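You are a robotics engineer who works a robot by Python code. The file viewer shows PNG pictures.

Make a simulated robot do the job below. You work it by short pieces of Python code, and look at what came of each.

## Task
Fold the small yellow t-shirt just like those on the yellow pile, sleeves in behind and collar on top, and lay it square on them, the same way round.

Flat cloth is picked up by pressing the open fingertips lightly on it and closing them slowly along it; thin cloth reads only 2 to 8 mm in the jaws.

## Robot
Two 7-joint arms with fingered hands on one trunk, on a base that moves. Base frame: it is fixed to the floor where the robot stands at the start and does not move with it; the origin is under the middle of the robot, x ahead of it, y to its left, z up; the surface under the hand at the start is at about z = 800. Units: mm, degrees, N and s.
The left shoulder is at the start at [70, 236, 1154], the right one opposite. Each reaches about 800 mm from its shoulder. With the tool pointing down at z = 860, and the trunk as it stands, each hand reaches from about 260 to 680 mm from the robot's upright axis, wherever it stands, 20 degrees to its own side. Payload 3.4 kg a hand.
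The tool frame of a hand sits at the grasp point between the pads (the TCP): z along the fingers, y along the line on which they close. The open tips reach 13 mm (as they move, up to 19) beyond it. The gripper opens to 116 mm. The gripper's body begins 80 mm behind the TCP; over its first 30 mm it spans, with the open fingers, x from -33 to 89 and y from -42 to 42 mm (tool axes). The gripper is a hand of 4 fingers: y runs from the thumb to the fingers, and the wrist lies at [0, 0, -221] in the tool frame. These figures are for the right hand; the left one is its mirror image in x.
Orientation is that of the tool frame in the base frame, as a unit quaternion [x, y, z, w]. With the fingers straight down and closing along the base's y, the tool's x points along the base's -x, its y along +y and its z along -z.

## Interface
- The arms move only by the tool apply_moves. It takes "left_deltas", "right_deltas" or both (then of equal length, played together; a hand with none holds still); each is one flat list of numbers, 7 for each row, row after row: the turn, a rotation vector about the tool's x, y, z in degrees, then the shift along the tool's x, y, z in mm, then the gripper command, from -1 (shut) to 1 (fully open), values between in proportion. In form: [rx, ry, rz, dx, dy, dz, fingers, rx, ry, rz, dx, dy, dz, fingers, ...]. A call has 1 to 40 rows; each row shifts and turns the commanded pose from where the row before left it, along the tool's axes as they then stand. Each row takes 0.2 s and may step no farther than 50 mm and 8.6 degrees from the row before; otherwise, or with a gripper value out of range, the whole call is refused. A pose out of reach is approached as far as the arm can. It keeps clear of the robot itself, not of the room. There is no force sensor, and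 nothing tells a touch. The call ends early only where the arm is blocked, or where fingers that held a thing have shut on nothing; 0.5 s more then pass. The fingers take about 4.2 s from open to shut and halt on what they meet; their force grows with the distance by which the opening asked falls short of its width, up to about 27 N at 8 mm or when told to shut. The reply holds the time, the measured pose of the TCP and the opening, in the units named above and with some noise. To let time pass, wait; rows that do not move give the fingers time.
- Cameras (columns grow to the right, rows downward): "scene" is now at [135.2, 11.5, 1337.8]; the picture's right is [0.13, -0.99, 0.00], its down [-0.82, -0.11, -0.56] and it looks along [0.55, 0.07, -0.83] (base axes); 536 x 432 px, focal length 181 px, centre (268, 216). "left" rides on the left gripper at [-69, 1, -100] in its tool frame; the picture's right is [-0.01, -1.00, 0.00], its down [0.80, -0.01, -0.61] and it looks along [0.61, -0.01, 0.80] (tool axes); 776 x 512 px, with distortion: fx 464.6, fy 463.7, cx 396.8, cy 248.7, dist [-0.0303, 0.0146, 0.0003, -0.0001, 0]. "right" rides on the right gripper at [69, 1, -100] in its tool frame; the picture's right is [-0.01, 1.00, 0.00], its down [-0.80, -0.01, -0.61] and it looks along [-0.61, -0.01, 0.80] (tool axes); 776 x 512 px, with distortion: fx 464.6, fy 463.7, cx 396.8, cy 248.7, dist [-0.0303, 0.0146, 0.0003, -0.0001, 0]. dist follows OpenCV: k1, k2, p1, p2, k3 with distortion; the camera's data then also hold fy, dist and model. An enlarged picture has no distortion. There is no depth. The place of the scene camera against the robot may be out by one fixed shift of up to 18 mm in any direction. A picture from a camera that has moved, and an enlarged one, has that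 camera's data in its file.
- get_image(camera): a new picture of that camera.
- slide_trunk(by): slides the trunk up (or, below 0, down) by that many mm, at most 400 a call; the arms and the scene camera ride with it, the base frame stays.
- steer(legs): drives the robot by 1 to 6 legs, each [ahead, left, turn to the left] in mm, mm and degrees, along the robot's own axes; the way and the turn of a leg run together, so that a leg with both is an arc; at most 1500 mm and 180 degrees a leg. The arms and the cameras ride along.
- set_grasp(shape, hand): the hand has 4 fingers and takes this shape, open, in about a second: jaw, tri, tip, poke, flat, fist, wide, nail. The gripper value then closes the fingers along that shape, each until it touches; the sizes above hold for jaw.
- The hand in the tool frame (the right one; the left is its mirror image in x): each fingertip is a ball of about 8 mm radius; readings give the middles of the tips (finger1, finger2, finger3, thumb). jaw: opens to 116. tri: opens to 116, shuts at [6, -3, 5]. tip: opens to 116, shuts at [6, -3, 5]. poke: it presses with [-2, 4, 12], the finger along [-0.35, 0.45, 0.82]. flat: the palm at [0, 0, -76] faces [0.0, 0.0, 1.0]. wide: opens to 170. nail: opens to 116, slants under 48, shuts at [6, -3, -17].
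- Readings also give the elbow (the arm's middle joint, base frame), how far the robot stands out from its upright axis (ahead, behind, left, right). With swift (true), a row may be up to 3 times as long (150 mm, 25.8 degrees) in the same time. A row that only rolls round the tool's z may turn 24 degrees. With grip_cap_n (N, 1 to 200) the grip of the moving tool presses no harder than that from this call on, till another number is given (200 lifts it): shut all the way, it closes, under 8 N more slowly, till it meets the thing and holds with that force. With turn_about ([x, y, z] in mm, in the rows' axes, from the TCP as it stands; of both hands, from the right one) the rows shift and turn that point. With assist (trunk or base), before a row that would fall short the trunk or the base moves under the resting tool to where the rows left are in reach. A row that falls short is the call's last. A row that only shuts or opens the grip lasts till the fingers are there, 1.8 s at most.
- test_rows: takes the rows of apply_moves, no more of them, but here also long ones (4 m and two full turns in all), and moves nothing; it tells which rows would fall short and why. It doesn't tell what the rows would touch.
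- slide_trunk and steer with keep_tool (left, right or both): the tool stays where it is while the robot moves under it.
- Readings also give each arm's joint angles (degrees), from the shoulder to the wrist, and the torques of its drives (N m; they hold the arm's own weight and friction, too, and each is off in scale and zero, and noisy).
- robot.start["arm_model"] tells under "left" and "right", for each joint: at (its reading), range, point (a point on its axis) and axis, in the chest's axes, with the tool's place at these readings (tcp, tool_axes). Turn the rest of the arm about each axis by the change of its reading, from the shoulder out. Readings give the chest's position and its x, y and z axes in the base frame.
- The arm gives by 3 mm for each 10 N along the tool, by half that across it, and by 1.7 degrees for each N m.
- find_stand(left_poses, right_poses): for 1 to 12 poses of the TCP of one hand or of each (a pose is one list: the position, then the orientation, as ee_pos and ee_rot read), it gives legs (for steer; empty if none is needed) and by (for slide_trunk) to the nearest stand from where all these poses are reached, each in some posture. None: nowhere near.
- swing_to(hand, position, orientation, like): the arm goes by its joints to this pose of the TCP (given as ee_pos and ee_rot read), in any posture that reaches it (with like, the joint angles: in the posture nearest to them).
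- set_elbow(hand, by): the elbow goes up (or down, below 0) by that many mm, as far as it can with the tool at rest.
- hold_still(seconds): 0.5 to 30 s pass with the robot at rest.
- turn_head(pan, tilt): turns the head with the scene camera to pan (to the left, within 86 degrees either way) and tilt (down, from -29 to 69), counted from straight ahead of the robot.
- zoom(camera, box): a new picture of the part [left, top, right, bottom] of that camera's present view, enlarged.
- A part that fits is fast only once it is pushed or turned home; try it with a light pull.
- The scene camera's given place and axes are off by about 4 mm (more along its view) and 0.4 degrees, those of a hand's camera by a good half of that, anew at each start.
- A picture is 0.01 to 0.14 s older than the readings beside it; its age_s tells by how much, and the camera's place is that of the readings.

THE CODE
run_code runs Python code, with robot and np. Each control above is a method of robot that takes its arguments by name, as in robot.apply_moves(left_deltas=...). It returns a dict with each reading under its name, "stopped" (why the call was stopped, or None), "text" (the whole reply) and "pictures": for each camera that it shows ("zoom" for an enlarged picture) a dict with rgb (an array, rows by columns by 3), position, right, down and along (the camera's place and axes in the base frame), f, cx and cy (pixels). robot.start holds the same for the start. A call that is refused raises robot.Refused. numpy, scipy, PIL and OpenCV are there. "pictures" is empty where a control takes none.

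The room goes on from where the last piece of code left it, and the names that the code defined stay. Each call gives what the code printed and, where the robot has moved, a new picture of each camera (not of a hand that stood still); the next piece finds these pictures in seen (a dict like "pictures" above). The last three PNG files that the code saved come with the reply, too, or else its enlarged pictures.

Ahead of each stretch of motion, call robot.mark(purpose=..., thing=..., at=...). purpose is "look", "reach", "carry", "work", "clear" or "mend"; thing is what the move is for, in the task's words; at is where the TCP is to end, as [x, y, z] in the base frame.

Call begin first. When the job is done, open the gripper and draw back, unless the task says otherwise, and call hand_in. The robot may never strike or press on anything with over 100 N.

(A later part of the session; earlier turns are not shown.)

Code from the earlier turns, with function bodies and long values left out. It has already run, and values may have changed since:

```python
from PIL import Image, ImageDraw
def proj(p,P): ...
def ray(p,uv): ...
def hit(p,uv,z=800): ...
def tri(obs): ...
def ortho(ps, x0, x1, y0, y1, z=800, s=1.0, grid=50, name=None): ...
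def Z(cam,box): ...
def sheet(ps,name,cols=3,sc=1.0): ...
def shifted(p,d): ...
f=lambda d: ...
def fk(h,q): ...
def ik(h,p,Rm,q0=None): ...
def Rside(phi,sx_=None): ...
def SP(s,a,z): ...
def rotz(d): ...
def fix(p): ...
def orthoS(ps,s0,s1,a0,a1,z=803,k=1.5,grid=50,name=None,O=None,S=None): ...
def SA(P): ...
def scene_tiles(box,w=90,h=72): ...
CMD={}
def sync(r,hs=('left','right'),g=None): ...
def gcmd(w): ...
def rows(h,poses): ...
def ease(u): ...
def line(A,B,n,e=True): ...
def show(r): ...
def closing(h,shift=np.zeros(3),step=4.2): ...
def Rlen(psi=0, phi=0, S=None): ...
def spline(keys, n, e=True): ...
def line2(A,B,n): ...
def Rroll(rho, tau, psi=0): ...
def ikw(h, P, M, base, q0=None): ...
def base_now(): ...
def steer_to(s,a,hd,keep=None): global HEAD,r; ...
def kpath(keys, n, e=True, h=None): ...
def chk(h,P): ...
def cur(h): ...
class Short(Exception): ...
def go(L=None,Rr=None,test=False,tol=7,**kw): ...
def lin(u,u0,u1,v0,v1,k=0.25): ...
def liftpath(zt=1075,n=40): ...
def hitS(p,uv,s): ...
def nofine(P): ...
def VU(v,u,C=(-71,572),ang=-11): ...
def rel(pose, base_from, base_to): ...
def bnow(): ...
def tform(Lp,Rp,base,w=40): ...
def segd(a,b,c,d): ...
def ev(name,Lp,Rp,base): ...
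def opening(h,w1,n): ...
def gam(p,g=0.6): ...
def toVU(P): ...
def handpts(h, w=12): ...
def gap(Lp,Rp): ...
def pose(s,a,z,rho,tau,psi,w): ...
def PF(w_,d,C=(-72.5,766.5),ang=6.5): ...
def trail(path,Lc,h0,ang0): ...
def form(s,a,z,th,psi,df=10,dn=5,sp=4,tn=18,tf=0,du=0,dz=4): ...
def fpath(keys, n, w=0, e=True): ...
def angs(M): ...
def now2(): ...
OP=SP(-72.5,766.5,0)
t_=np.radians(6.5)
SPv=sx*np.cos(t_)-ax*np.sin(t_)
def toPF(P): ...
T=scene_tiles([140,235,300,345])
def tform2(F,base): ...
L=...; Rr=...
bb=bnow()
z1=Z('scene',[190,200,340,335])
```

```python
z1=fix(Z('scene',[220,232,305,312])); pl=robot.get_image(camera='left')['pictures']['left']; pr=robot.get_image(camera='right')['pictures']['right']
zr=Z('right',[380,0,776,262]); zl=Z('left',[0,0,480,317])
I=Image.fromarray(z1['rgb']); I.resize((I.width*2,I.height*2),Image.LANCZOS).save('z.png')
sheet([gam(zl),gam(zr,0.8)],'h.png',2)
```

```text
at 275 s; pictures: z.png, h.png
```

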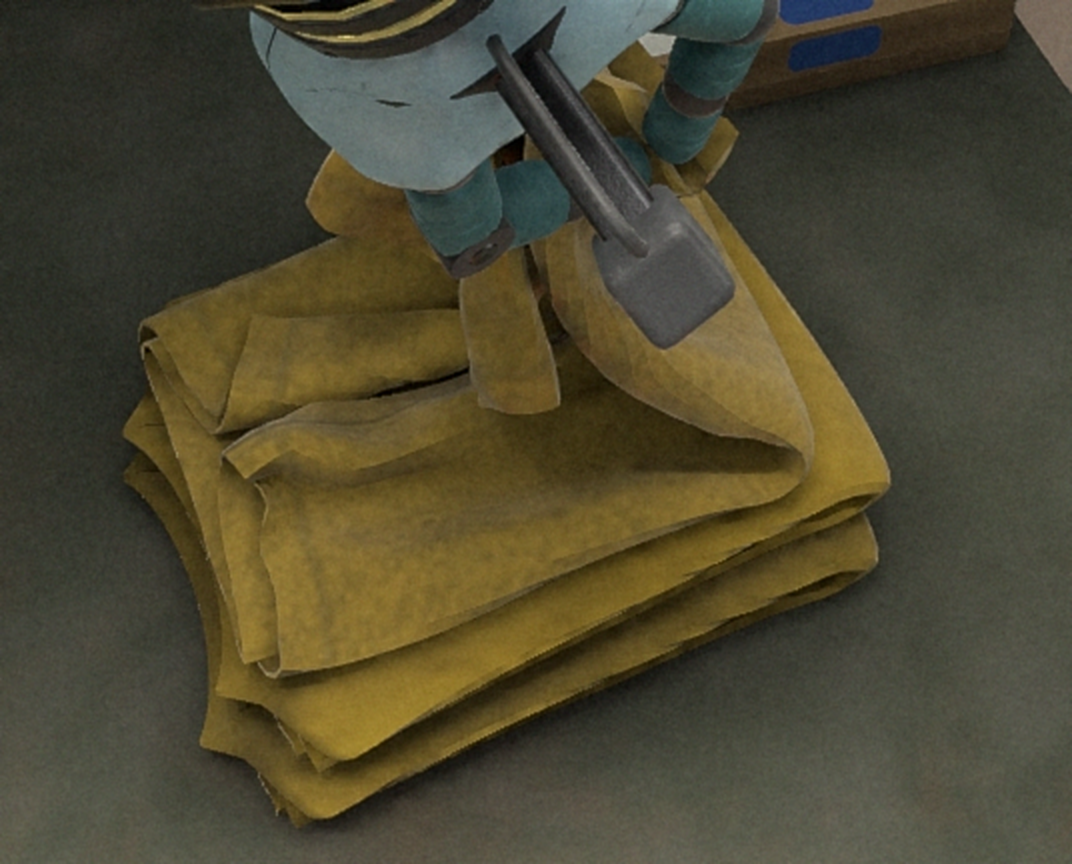

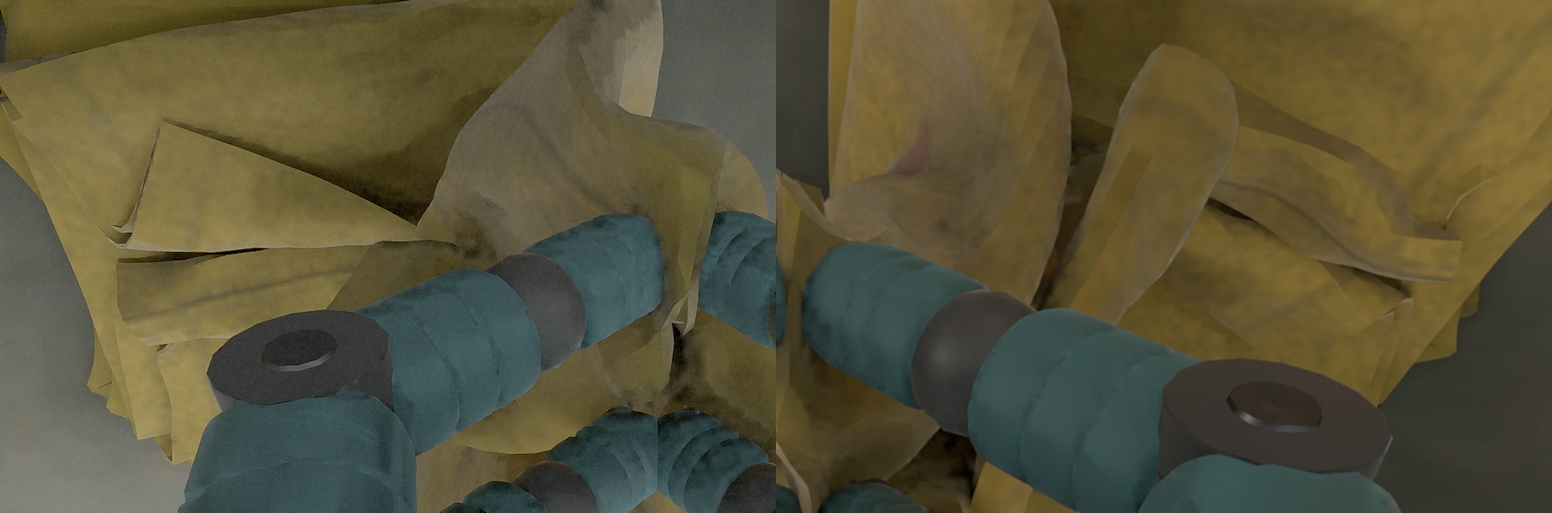

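```python
for a_,b_ in (((270,204),(389,45)),((245,202),(445,75))):
    o=tri([(z1,np.array(a_)),(zr,np.array(b_))]); print(toPF(o[0]),o[1])
print('fold near',toPF(hit(z1,(405,232),852)),'hem near',toPF(hit(z1,(137,335),845)),'hem far',toPF(hit(z1,(70,162),848)))
print('pile near fold corner',toPF(hit(z1,(443,240),836)),'pile near collar',toPF(hit(z1,(109,347),838)),'pile far collar',toPF(hit(z1,(62,217),838)),'near shoulder',toPF(hit(z1,(170,380),836)))
print('far sleeve', [toPF(hit(z1,(155,100),z_)) for z_ in (900,930,960)])
orthoS([z1],-130,150,-50,270,z=842,k=3,O=OP,S=SPv,grid=25,name='o1.png')
```

```text
[-60.  112.2 919.6] [array([5. , 2.6]), array([ 5.2, 16.1])]
[-57.7  99.5 924.2] [array([7.2, 5.1]), array([ 4.6, 26.5])]
fold near [-69.5 196.  852. ] hem near [-54.3  26.  845. ] hem far [ 78.9  26.3 848. ]
pile near fold corner [-76.7 221.  836. ] pile near collar [-50.    9.8 838. ] pile far collar [ 47.1  10.1 838. ] near shoulder [-82.7  34.5 836. ]
far sleeve [array([ 59.4,  84. , 900. ]), array([ 33.5,  77.3, 930. ]), array([  7.6,  70.6, 960. ])]
at 275 s; pictures: o1.png
```

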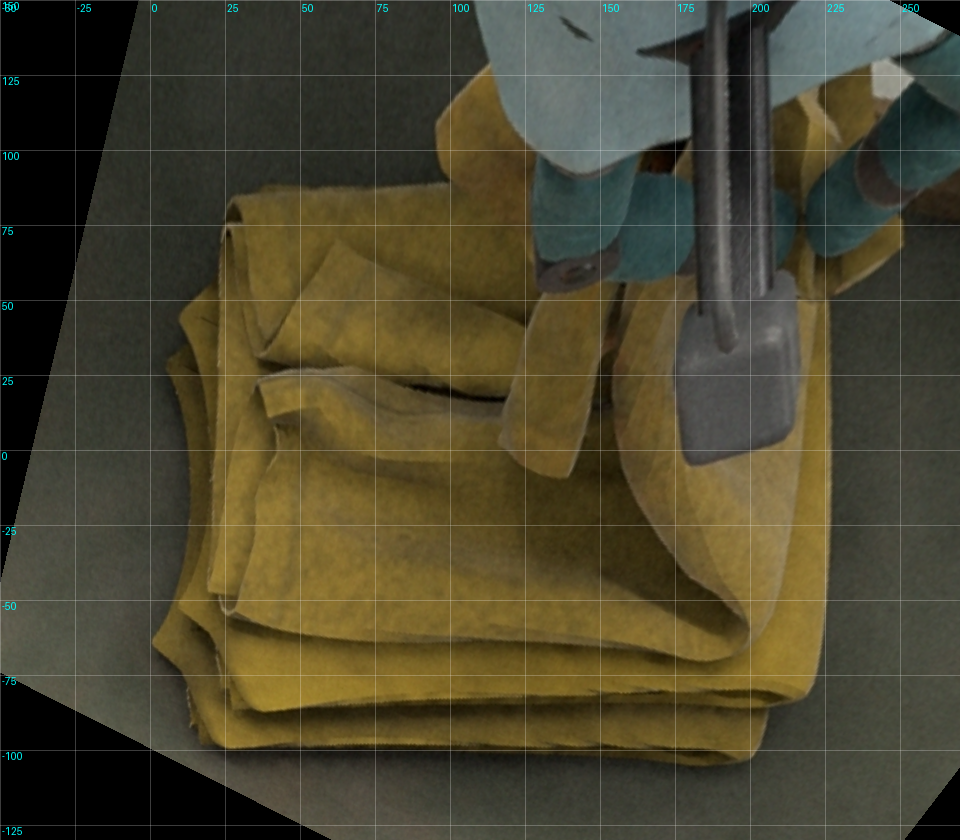

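```python
bb=bnow(); print(bb)
for psi in (-35,-45,-55,-65):
    F=form(*PF(4,40),880,6.5,psi,-5,-3,4,tn=20,tf=5)
    ev('fin %d'%psi,*F,(*bb,1164)); print('   ',tform2(F,bb)[:300].strip(), round(gap(pose(*F[0],12),pose(*F[1],12))))
    for b2 in ((-570,620,-10),(-580,560,-20)):
        ev('    alt',*F,(*b2,1164)); print('        ',tform2(F,b2)[:200].strip())
```

```text
(np.float64(-586.5304410451278), np.float64(731.4884056343816), np.float64(-10.170839572071216))
fin -35 [-587.  731.  -10. 1164.] l e  0 q2 32 q4 79 q6 49 m55@2 | r e  0 q2 -5 q4 83 q6 -103 m12@6 fore gap 143 Lfore-Rhand 143 y [32.  2.]
    every row is in reach 20
    alt [-570  620  -10 1164] l e  0 q2 12 q4 65 q6 48 m35@2 | r e  0 q2 18 q4 105 q6 -102 m13@6 fore gap 151 Lfore-Rhand 151 y [ -82. -112.]
         every row is in reach
    alt [-580  560  -20 1164] l e  0 q2 17 q4 65 q6 46 m40@2 | r e  0 q2 14 q4 97 q6 -95 m20@6 fore gap 157 Lfore-Rhand 157 y [-34. -81.]
         every row is in reach
fin -45 [-587.  731.  -10. 1164.] l e  0 q2 36 q4 80 q6 43 m59@2 | r e  0 q2 -13 q4 75 q6 -108 m7@6 fore gap 140 Lfore-Rhand 140 y [32.  2.]
    every row is in reach 20
    alt [-570  620  -10 1164] l e  0 q2 17 q4 69 q6 40 m40@2 | r e  0 q2 11 q4 99 q6 -108 m7@6 fore gap 151 Lfore-Rhand 151 y [ -82. -112.]
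         every row is in reach
    alt [-580  560  -20 1164] l e  0 q2 22 q4 70 q6 37 m45@2 | r e  0 q2 7 q4 93 q6 -100 m15@6 fore gap 157 Lfore-Rhand 157 y [-34. -81.]
         every row is in reach
fin -55 [-587.  731.  -10. 1164.] l e  0 q2 38 q4 79 q6 40 m61@2 | r e  0 q2 -20 q4 66 q6 -112 m3@6 fore gap 134 Lfore-Rhand 134 y [32.  2.]
    every row is in reach 20
    alt [-570  620  -10 1164] l e  0 q2 20 q4 70 q6 35 m43@2 | r e  0 q2 4 q4 93 q6 -113 m2@6 fore gap 148 Lfore-Rhand 148 y [ -82. -112.]
         every row is in reach
    alt [-580  560  -20 1164] l e  0 q2 25 q4 72 q6 29 m48@2 | r e  0 q2 0 q4 88 q6 -105 m10@6 fore gap 156 Lfore-Rhand 156 y [-34. -81.]
         every row is in reach
fin -65 [-587.  731.  -10. 1164.] l e  0 q2 36 q4 76 q6 41 m59@2 | r e 27 q2 -21 q4 67 q6 -113 m2@2 fore gap 126 Lfore-Rhand 126 y [32.  2.]
    right hand would fall short: row 1 (row 1: joint 2, 6 at its end (1 is at the shoulder); short by 15.0 mm and 3.0 degrees; no clear posture reaches the last pose from here; it does with the base 71.0 mm ahead and 71.0 to the left; it does with the tool turned by [12.0, 9.0, 1.0] degrees about the ba 21
    alt [-570  620  -10 1164] l e  0 q2 20 q4 69 q6 34 m43@2 | r e  0 q2 -6 q4 86 q6 -113 m2@6 fore gap 142 Lfore-Rhand 142 y [ -82. -112.]
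         every row is in reach
    alt [-580  560  -20 1164] l e  0 q2 26 q4 71 q6 27 m49@2 | r e  0 q2 -6 q4 81 q6 -109 m6@6 fore gap 152 Lfore-Rhand 152 y [-34. -81.]
         every row is in reach
at 275 s; pictures: scene
```

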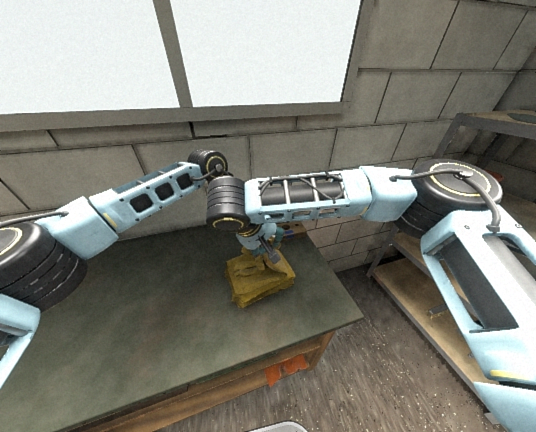

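```python
L,Rr=fpath([(0,now2()),(0.35,form(*PF(4,95),985,6.5,-34,-2,-1,4,tn=20,tf=5)),(0.72,form(*PF(4,62),933,6.5,-41,-4,-2,4,tn=20,tf=5)),(1,form(*PF(4,47),893,6.5,-45,-5,-3,4,tn=20,tf=5))],20)
print([round(gap(a_,b_)) for a_,b_ in zip(L,Rr)]); chk('left',L); chk('right',Rr)
robot.mark(purpose='work',thing='small yellow t-shirt, collar half laid on top',at=[float(x) for x in L[-1][0]])
go(L,Rr)
z1=fix(Z('scene',[215,232,305,312]))
I=Image.fromarray(z1['rgb']); I.resize((I.width*2,I.height*2),Image.LANCZOS).save('z.png')
orthoS([z1],-130,150,-50,270,z=858,k=3,O=OP,S=SPv,grid=25,name='o1.png')
```

```text
[19, 19, 19, 19, 20, 20, 20, 20, 20, 20, 20, 20, 20, 20, 20, 20, 20, 20, 20, 20]
left 20 max turn 1.3 max step 11.0
right 20 max turn 1.2 max step 11.0
stopped None t 280.6
left SA [-15.5 808.  889. ] err [-0.6 -0.2  0. ] rot [ 0.2 -0.1 -0.3] w 11.4
   tips [[-19.1, 6.0, 1.0], [18.6, 5.2, 0.9], [19.2, -5.0, 0.3], [-19.3, -10.2, 3.8]] tipz [876.8 875.9 883.6 886.4]
   q [70.6, 36.1, -83.3, 82.4, -78.0, 44.2, -42.6] tau [11.67, -0.51, 5.14, 1.66, 0.3, -0.69, 0.04]
right SA [-124.1  818.5  896.7] err [ 0.3 -0.2 -0.3] rot [-0.1 -0.1  0.1] w 11.7
   tips [[19.0, 6.2, 0.6], [-18.9, 6.9, 1.7], [-19.2, -7.7, 2.8], [19.4, -10.8, 2.6]] tipz [880.  886.4 896.2 890.8]
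   q [95.9, -14.1, -117.8, 78.8, 73.6, -102.2, -19.3] tau [10.91, 0.79, 4.57, -1.17, -0.24, -0.74, -0.03]
at 281 s; pictures: scene, right, left, z.png, o1.png
```

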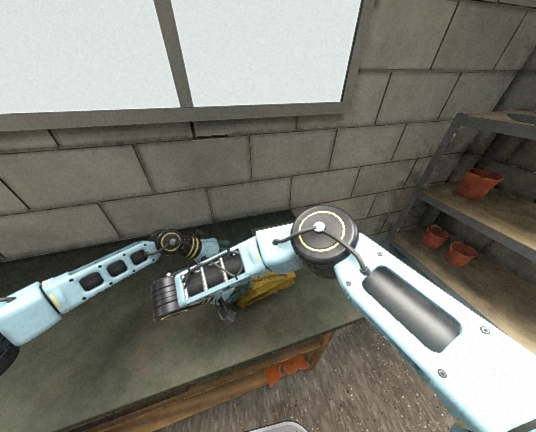

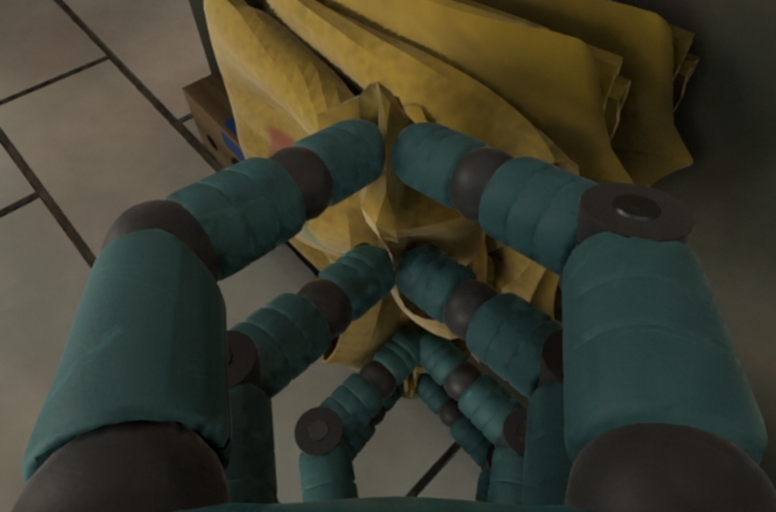

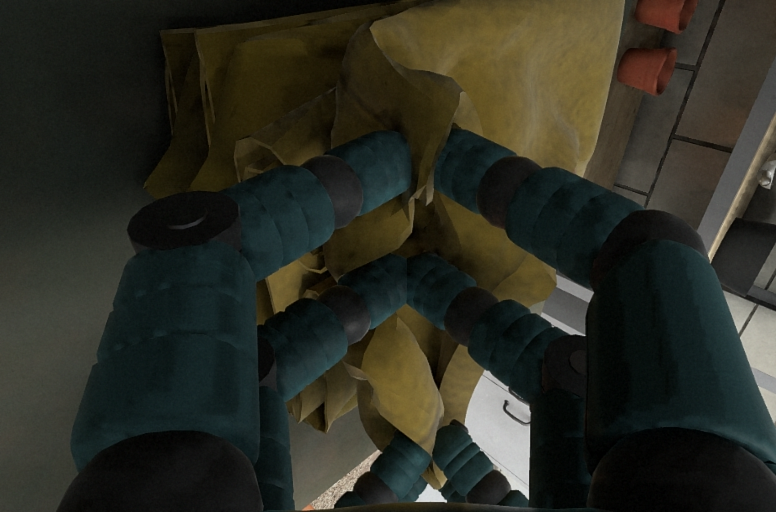

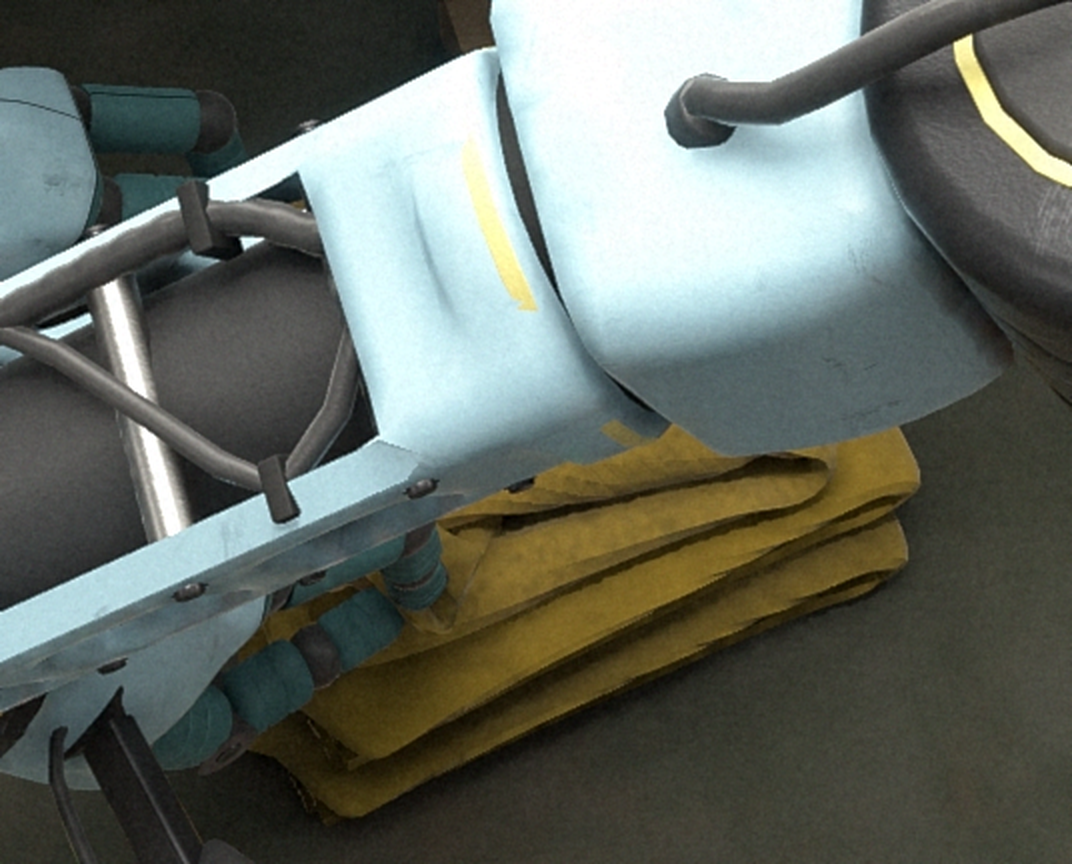

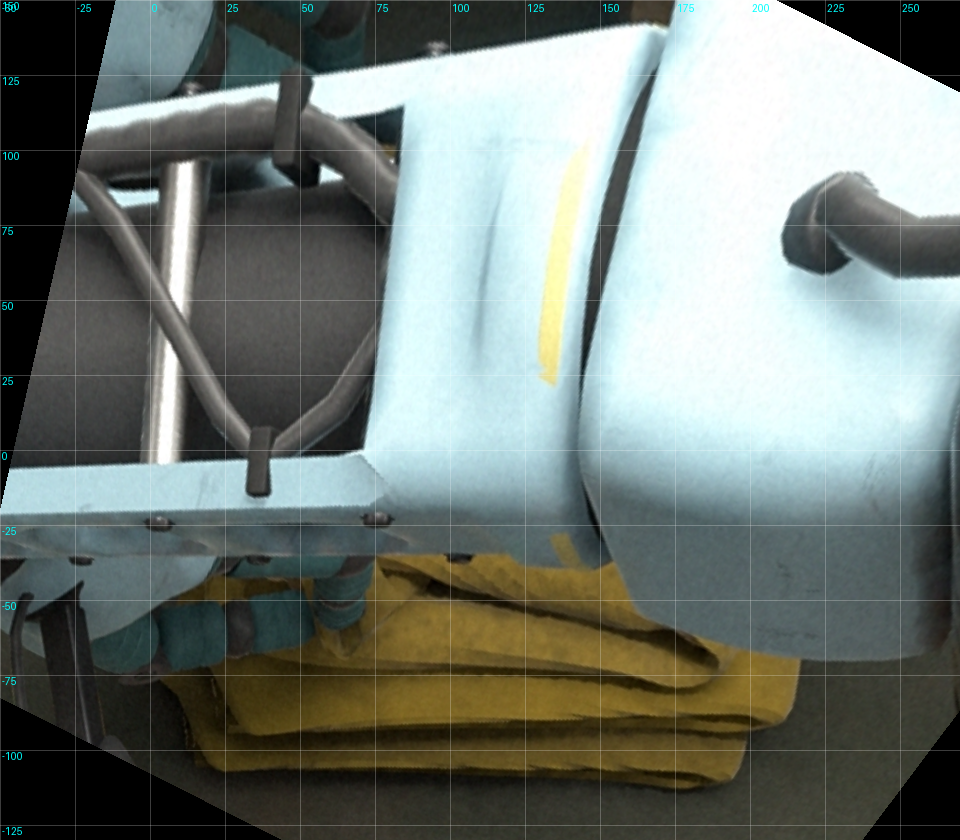

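```python
print(toPF(CMD['left'][0]),toPF(CMD['right'][0]),bnow())
pl=robot.get_image(camera='left')['pictures']['left']; pr=robot.get_image(camera='right')['pictures']['right']
print(toPF(pl['position']),toPF(pr['position']))
zl=Z('left',[200,0,680,317]); zr=Z('right',[180,0,620,290]); zl2=Z('left',[260,260,620,498]); zr2=Z('right',[270,220,570,418])
sheet([gam(zl),gam(zr,0.8),gam(zl2),gam(zr2,0.8)],'h.png',2)
A=orthoS([gam(pl)],-130,150,-50,270,z=858,k=2.4,O=OP,S=SPv,grid=25); B=orthoS([gam(pr,.8)],-130,150,-50,270,z=858,k=2.4,O=OP,S=SPv,grid=25)
I=Image.new('RGB',(A.width*2,A.height)); I.paste(A,(0,0)); I.paste(B,(A.width,0)); I.save('o2.png')
```

```text
[ 52.5  48.  889. ] [-57.5  46.  897. ] (np.float64(-586.5304410451278), np.float64(731.4884056343816), np.float64(-10.170839572071216))
[121.2 -21.3 962.4] [-150.1  -12.9  949.1]
at 285 s; pictures: h.png, o2.png
```

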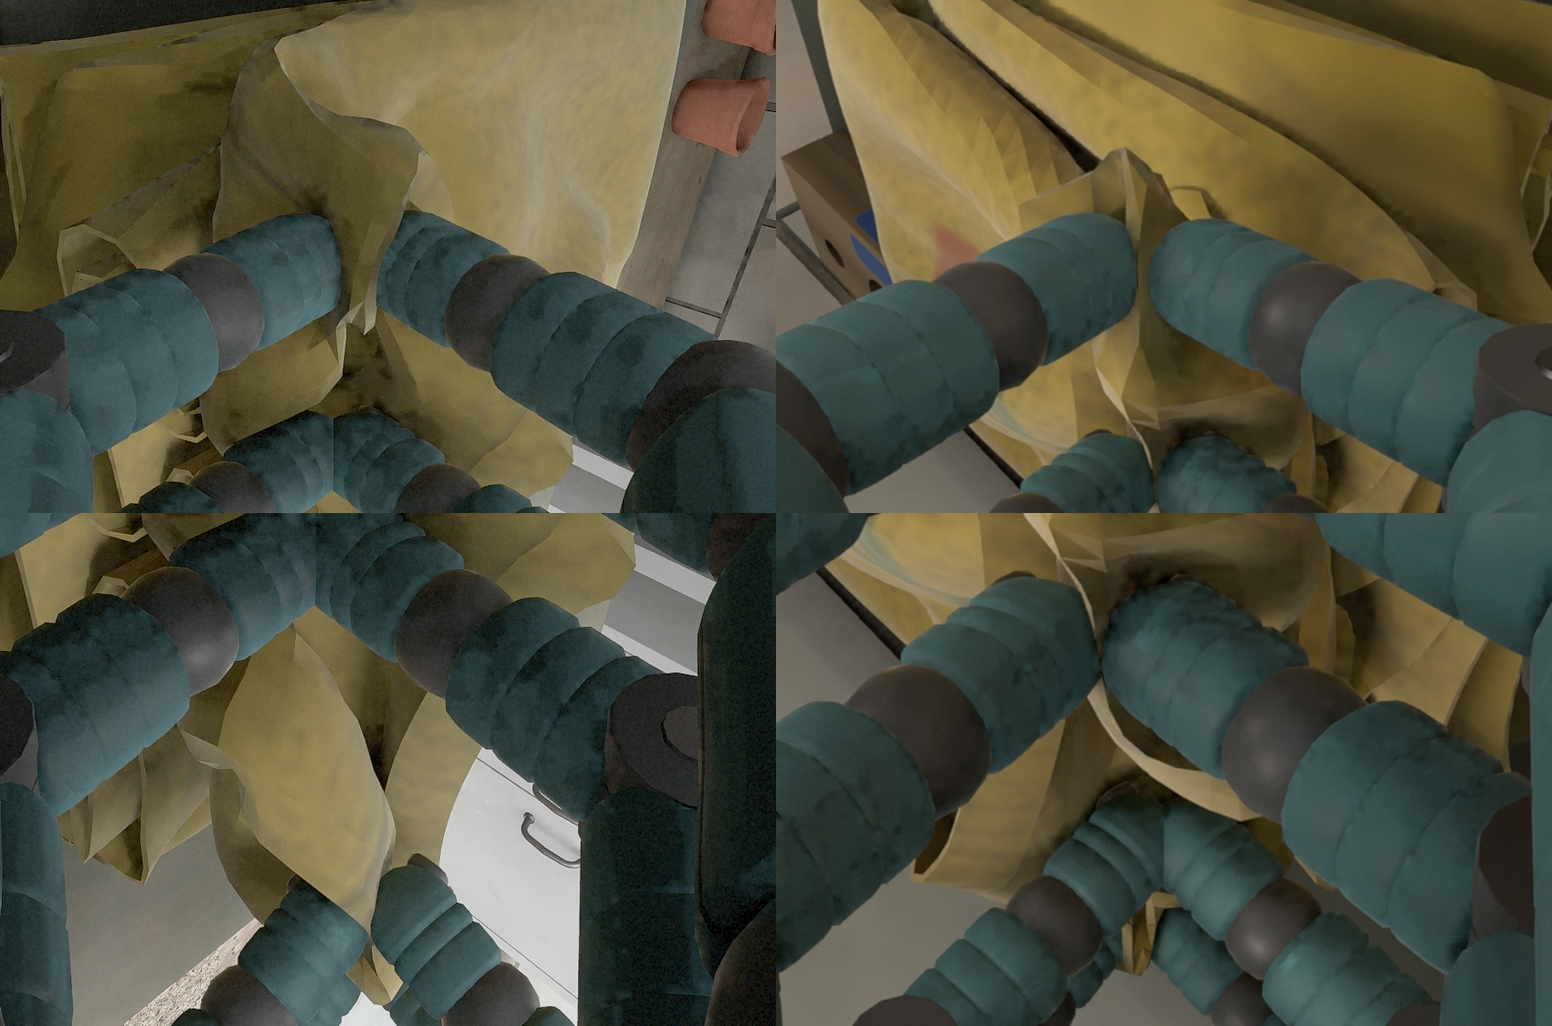

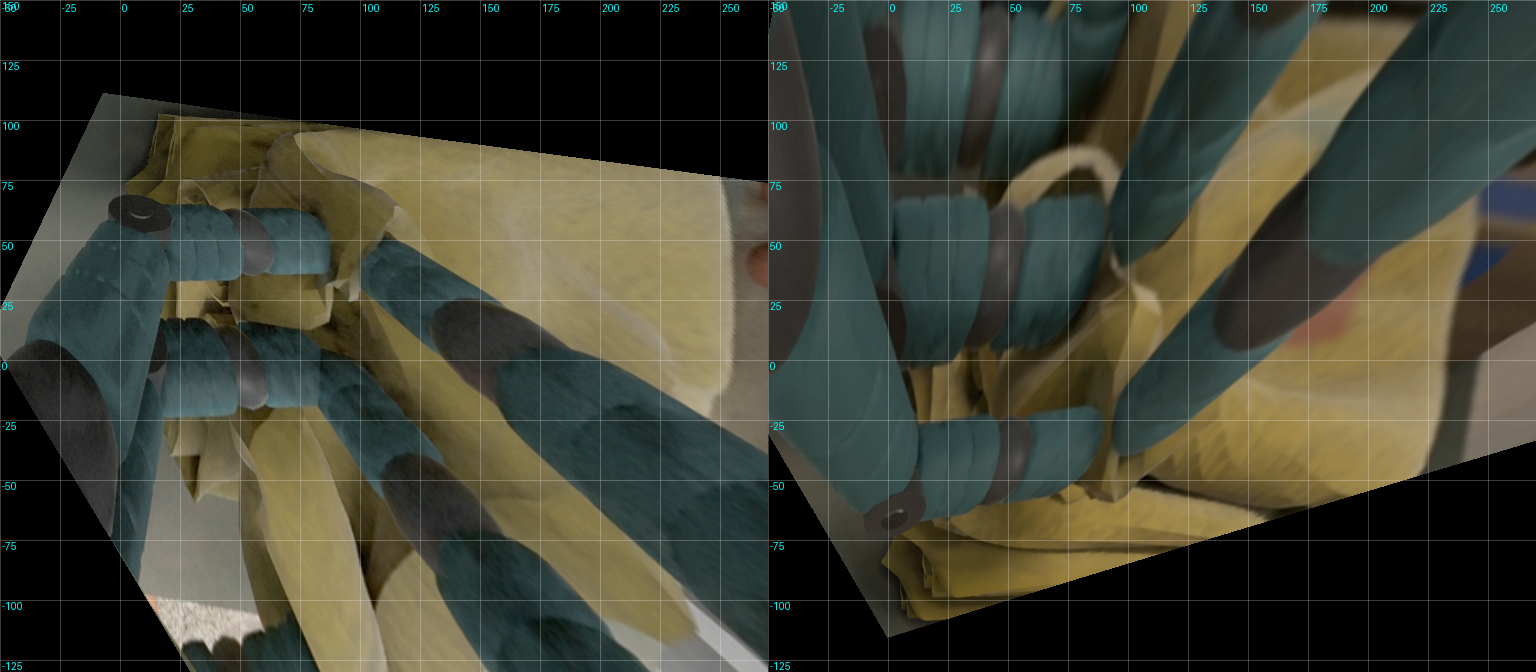

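```python
def hp(w_,d,z,yaw,tau,psi): return (*PF(w_,d),z,-83.5+yaw,tau,psi)
bb=bnow()
up=[(0,now2()),
    (0.32,(hp(56,105,960,-2,7,-40),hp(-58,110,975,0,20,-39))),
    (0.64,(hp(58,170,1018,4,10,-36),hp(-57,185,1042,6,22,-32))),
    (0.86,(hp(57,203,1020,10,12,-35),hp(-56,233,1036,12,23,-28))),
    (1,(hp(57,210,1004,10,12,-35),hp(-56,242,1014,12,23,-28)))]
for k in up[1:]: ev('k',*k[1],(*bb,1164))
L,Rr=fpath(up,24)
print([round(gap(a_,b_)) for a_,b_ in zip(L,Rr)]); chk('left',L); chk('right',Rr)
print([round(float(np.linalg.norm(a_[0]-b_[0]))) for a_,b_ in zip(L,Rr)])
t=robot.test_rows(left_deltas=rows('left',L),right_deltas=rows('right',Rr)); print(t['text'][:700])
```

```text
k [-587.  731.  -10. 1164.] l e  0 q2 24 q4 75 q6 51 m47@2 | r e  0 q2 8 q4 96 q6 -109 m6@6 fore gap 149 Lfore-Rhand 149 y [-28. -66.]
k [-587.  731.  -10. 1164.] l e  0 q2 9 q4 60 q6 58 m32@2 | r e  0 q2 27 q4 106 q6 -106 m9@6 fore gap 159 Lfore-Rhand 155 y [ -90. -137.]
k [-587.  731.  -10. 1164.] l e  0 q2 0 q4 51 q6 57 m23@2 | r e  0 q2 38 q4 109 q6 -101 m14@6 fore gap 164 Lfore-Rhand 161 y [-122. -183.]
k [-587.  731.  -10. 1164.] l e  0 q2 -2 q4 48 q6 56 m21@2 | r e  0 q2 39 q4 110 q6 -98 m17@6 fore gap 164 Lfore-Rhand 162 y [-129. -192.]
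[20, 21, 21, 21, 21, 21, 22, 22, 22, 22, 23, 24, 25, 26, 26, 26, 25, 25, 25, 25, 25, 25, 25, 25]
left 24 max turn 1.8 max step 17.0
right 24 max turn 1.7 max step 19.5
[111, 111, 112, 112, 113, 113, 114, 115, 115, 116, 117, 118, 118, 118, 118, 118, 118, 118, 118, 118, 118, 118, 118, 118]
every row is in reach
left fingertips at the last pose, as now bent (base frame): [[867.0, -617.0, 1000.0], [839.0, -642.0, 1001.0], [844.0, -648.0, 1007.0], [876.0, -628.0, 1008.0]]
right fingertips at the last pose, as now bent (base frame): [[753.0, -721.0, 1006.0], [778.0, -693.0, 1012.0], [787.0, -703.0, 1019.0], [762.0, -731.0, 1015.0]]
at 285 s; pictures: scene
```

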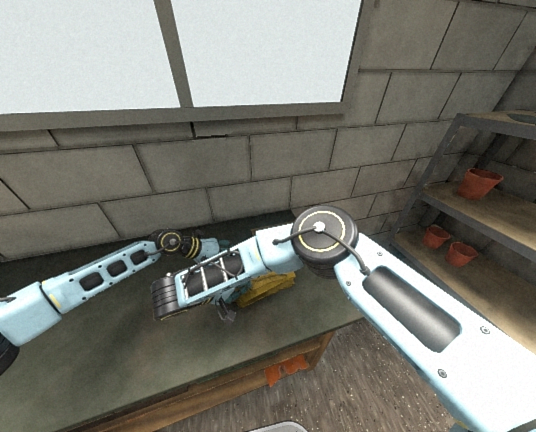

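```python
up=[(0,now2()),
    (0.32,(hp(56,107,962,-2,7,-40),hp(-58,110,975,0,20,-39))),
    (0.64,(hp(58,175,1022,3,10,-36),hp(-57,187,1042,5,22,-32))),
    (0.86,(hp(58,214,1024,8,13,-35),hp(-56,235,1036,9,24,-28))),
    (1,(hp(58,222,1006,8,13,-35),hp(-56,244,1014,9,24,-28)))]
L,Rr=fpath(up,22)
print(min(round(gap(a_,b_)) for a_,b_ in zip(L,Rr)))
robot.mark(purpose='mend',thing='half fold of the small yellow t-shirt, rolled out to the end of the yellow pile',at=[float(x) for x in Rr[-1][0]])
go(L,Rr)
z1=fix(Z('scene',[220,228,315,312]))
I=Image.fromarray(z1['rgb']); I.resize((I.width*2,I.height*2),Image.LANCZOS).save('z.png')
orthoS([z1],-130,150,-50,300,z=845,k=3,O=OP,S=SPv,grid=25,name='o1.png')
```

```text
20
stopped None t 290.9
left SA [   9.3  979.9 1006.8] err [-0.9 -0.6  0.8] rot [-0.1  0.   0.3] w 11.4
   tips [[-19.1, 6.0, 1.0], [18.6, 5.2, 0.9], [19.2, -5.0, 0.3], [-19.4, -10.0, 2.3]] tipz [ 995.1  994.3 1000.8 1003.7]
   q [91.0, -2.8, -86.9, 48.4, -86.5, 56.2, -11.6] tau [12.98, 0.04, 4.09, 0.3, 0.14, -0.68, 0.0]
right SA [-100.7 1015.4 1014.2] err [-0.2  0.1  0.2] rot [ 0.1 -0.   0.1] w 11.7
   tips [[19.0, 7.6, 1.2], [-18.9, 6.9, 1.7], [-19.2, -7.7, 2.8], [18.4, -8.4, 1.8]] tipz [ 996.8 1005.2 1012.4 1005.3]
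   q [113.5, 38.2, -110.3, 112.6, 70.2, -89.9, -48.4] tau [10.16, -1.32, 5.74, -1.73, -0.38, -0.4, -0.06]
at 291 s; pictures: scene, right, left, z.png, o1.png
```

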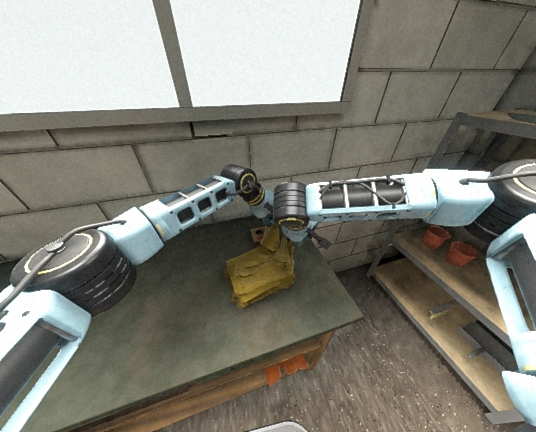

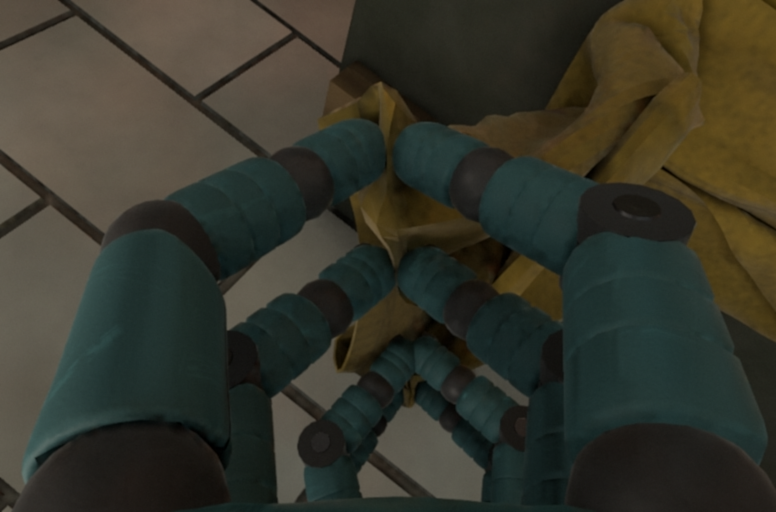

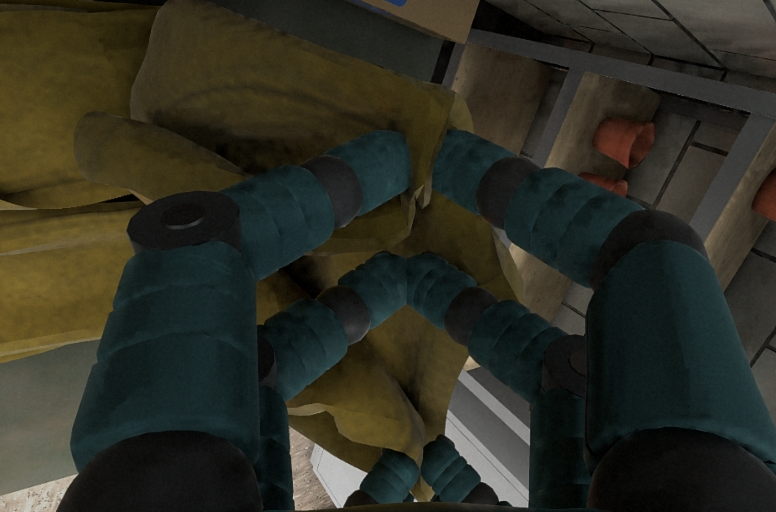

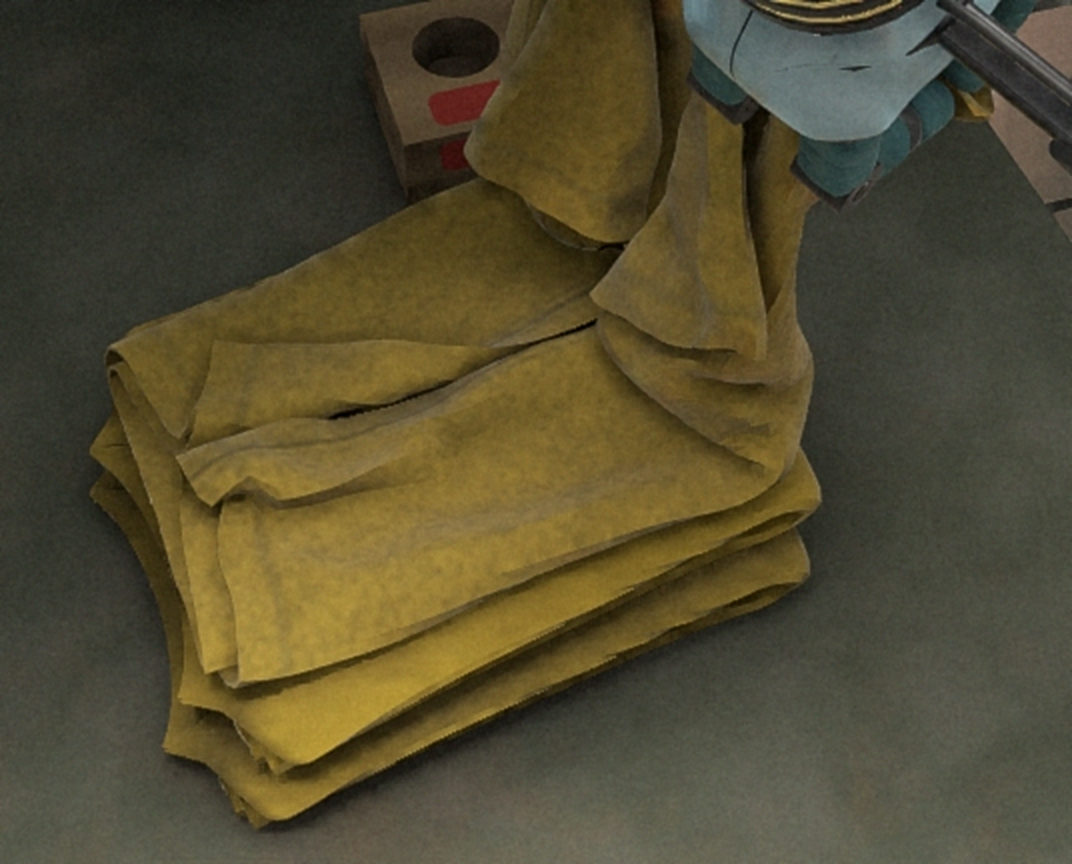

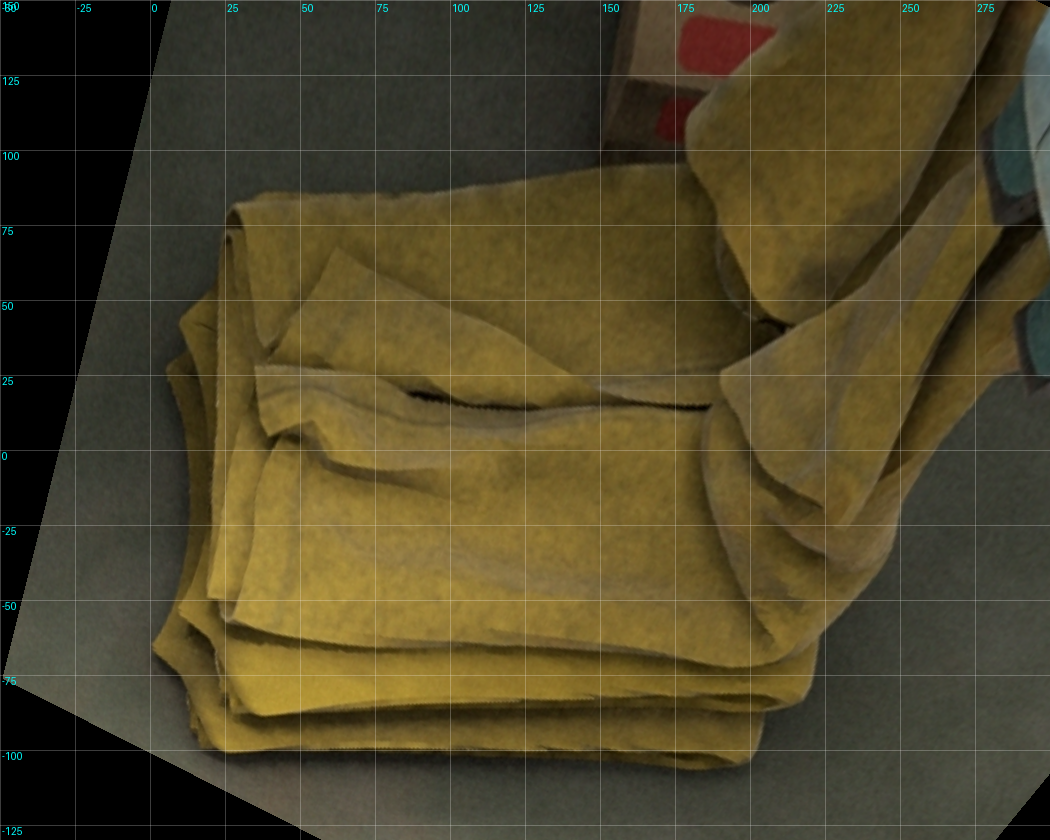

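```python
up=[(0,now2()),(1,(hp(58,230,1060,7,14,-33),hp(-56,250,1066,8,25,-26)))]
ev('k',*up[1][1],(*bb,1164))
L,Rr=fpath(up,7)
print(min(round(gap(a_,b_)) for a_,b_ in zip(L,Rr)))
go(L,Rr)
z1=fix(Z('scene',[220,215,325,312]))
I=Image.fromarray(z1['rgb']); I.resize((I.width*2,I.height*2),Image.LANCZOS).save('z.png')
orthoS([z1],-130,150,-50,300,z=845,k=3,O=OP,S=SPv,grid=25,name='o1.png')
```

```text
k [-587.  731.  -10. 1164.] l e  0 q2 -11 q4 34 q6 62 m12@2 | r e  0 q2 42 q4 110 q6 -100 m15@6 fore gap 156 Lfore-Rhand 154 y [-147. -199.]
22
stopped None t 293.0
left SA [  10.7  987.8 1061. ] err [-0.5 -0.7  1. ] rot [-0.1  0.1  0.1] w 11.4
   tips [[-19.1, 6.0, 1.0], [18.6, 5.2, 0.9], [19.2, -5.0, 0.3], [-19.4, -10.0, 2.3]] tipz [1050.  1048.  1054.3 1058.2]
   q [97.0, -8.3, -84.7, 40.0, -84.5, 62.7, -14.3] tau [13.49, 0.01, 3.23, -0.24, 0.12, -0.68, 0.0]
right SA [-100.  1021.5 1065.9] err [-0.1  0.3 -0.1] rot [ 0.1  0.3 -0. ] w 11.7
   tips [[19.0, 7.6, 1.2], [-18.9, 6.9, 1.7], [-19.2, -7.7, 2.8], [18.4, -8.4, 1.8]] tipz [1048.1 1057.7 1064.5 1056.1]
   q [118.5, 40.7, -106.7, 111.4, 75.7, -91.6, -52.8] tau [10.45, -1.35, 5.61, -1.76, -0.44, -0.28, -0.01]
at 293 s; pictures: scene, right, left, z.png, o1.png
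```

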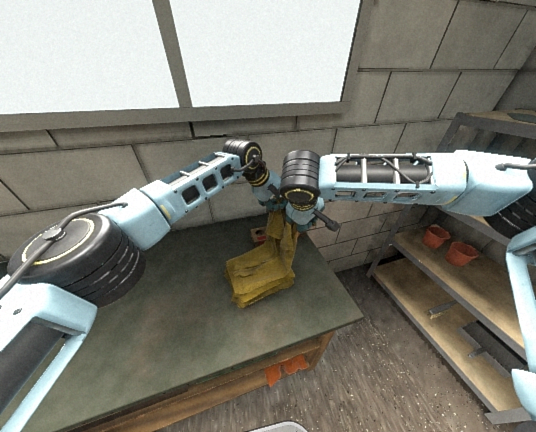

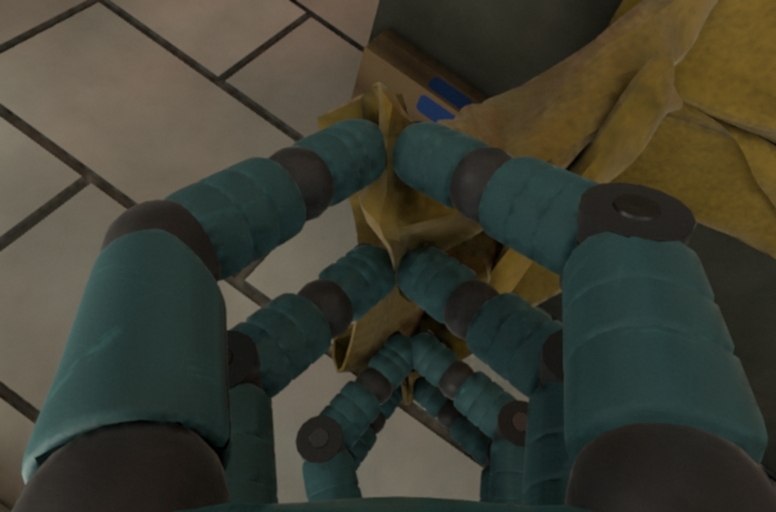

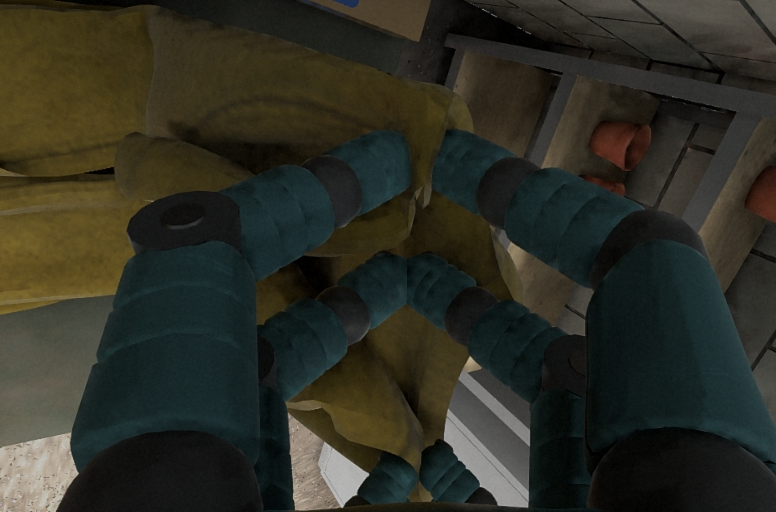

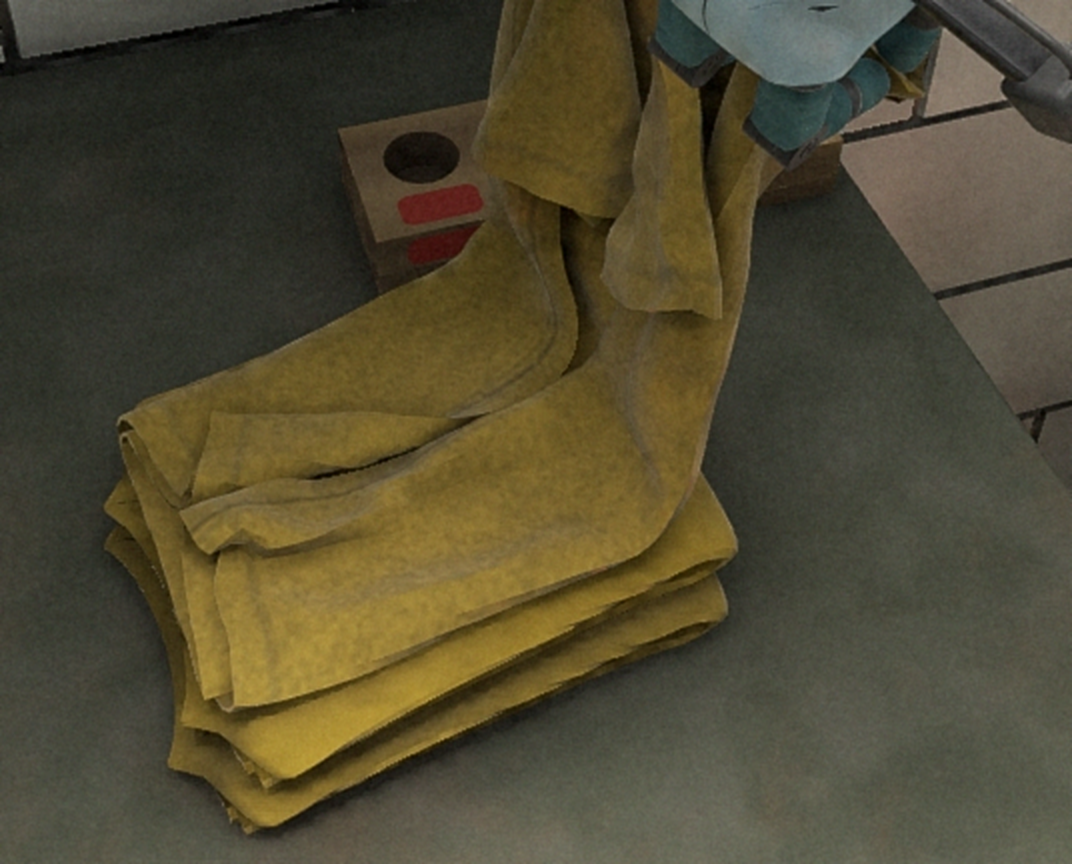

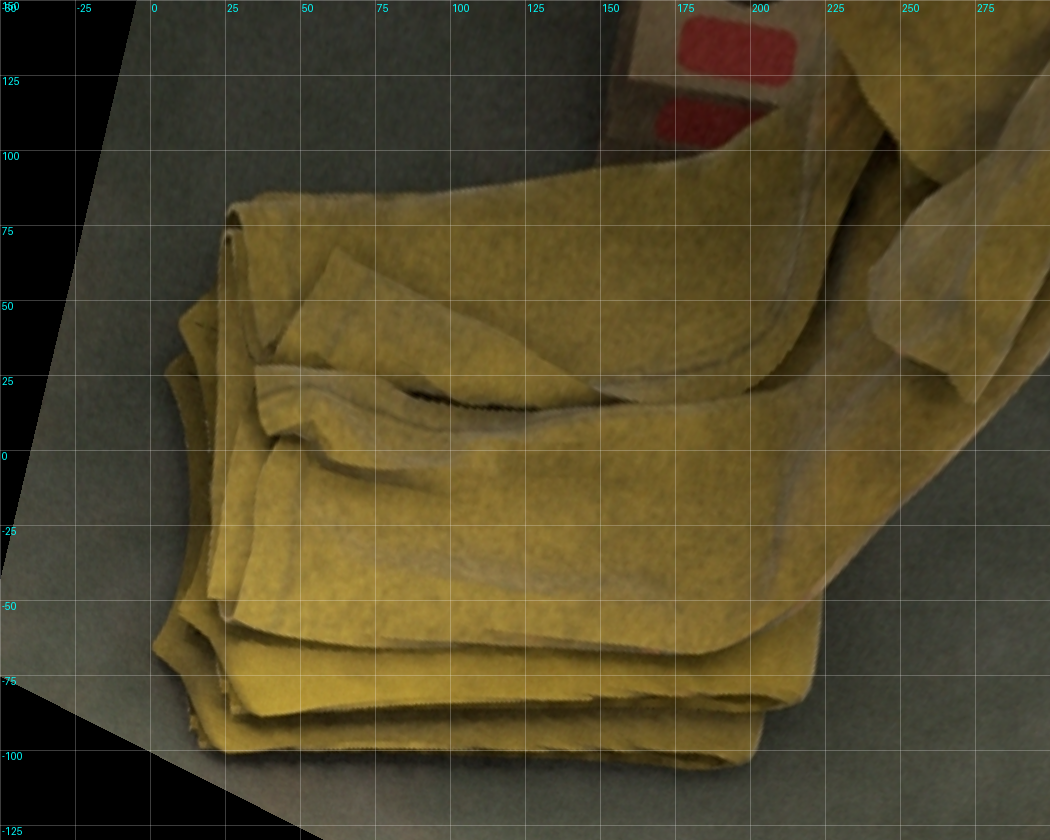

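```python
dn=[(0,now2()),(0.45,(hp(58,240,1022,6,14,-33),hp(-56,258,1026,7,25,-26))),(0.72,(hp(59,232,998,4,13,-34),hp(-55,243,1003,5,24,-28))),(1,(hp(60,198,982,1,11,-36),hp(-55,202,987,2,23,-32)))]
L,Rr=fpath(dn,16)
print(min(round(gap(a_,b_)) for a_,b_ in zip(L,Rr)))
robot.mark(purpose='work',thing='small yellow t-shirt, half fold laid at the end of the yellow pile',at=[float(x) for x in Rr[-1][0]])
go(L,Rr)
z1=fix(Z('scene',[220,225,320,312]))
I=Image.fromarray(z1['rgb']); I.resize((I.width*2,I.height*2),Image.LANCZOS).save('z.png')
orthoS([z1],-130,150,-50,300,z=845,k=3,O=OP,S=SPv,grid=25,name='o1.png')
```

```text
19
stopped None t 296.9
left SA [  8.3 955.9 983.1] err [-1.2 -0.5  1.1] rot [-0.2  0.3 -0.1] w 11.4
   tips [[-19.1, 6.0, 1.0], [18.6, 5.2, 0.9], [19.2, -5.0, 0.3], [-19.5, -10.4, 2.9]] tipz [972.1 969.9 976.5 980.4]
   q [87.9, 3.4, -86.6, 55.0, -86.0, 54.8, -19.7] tau [12.67, -1.13, 4.63, 0.11, 0.24, -0.65, -0.01]
right SA [-104.6  973.1  987. ] err [-0.3 -0.3  0. ] rot [-0.1 -0.2  0. ] w 11.7
   tips [[19.0, 7.6, 1.2], [-18.9, 6.9, 1.7], [-19.2, -7.7, 2.8], [18.4, -8.4, 1.8]] tipz [968.9 978.5 986.1 977.7]
   q [109.7, 27.8, -110.9, 109.9, 69.1, -93.5, -34.5] tau [10.61, -0.71, 5.39, -0.9, -0.45, -0.37, 0.0]
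at 297 s; pictures: scene, right, left, z.png, o1.png
```

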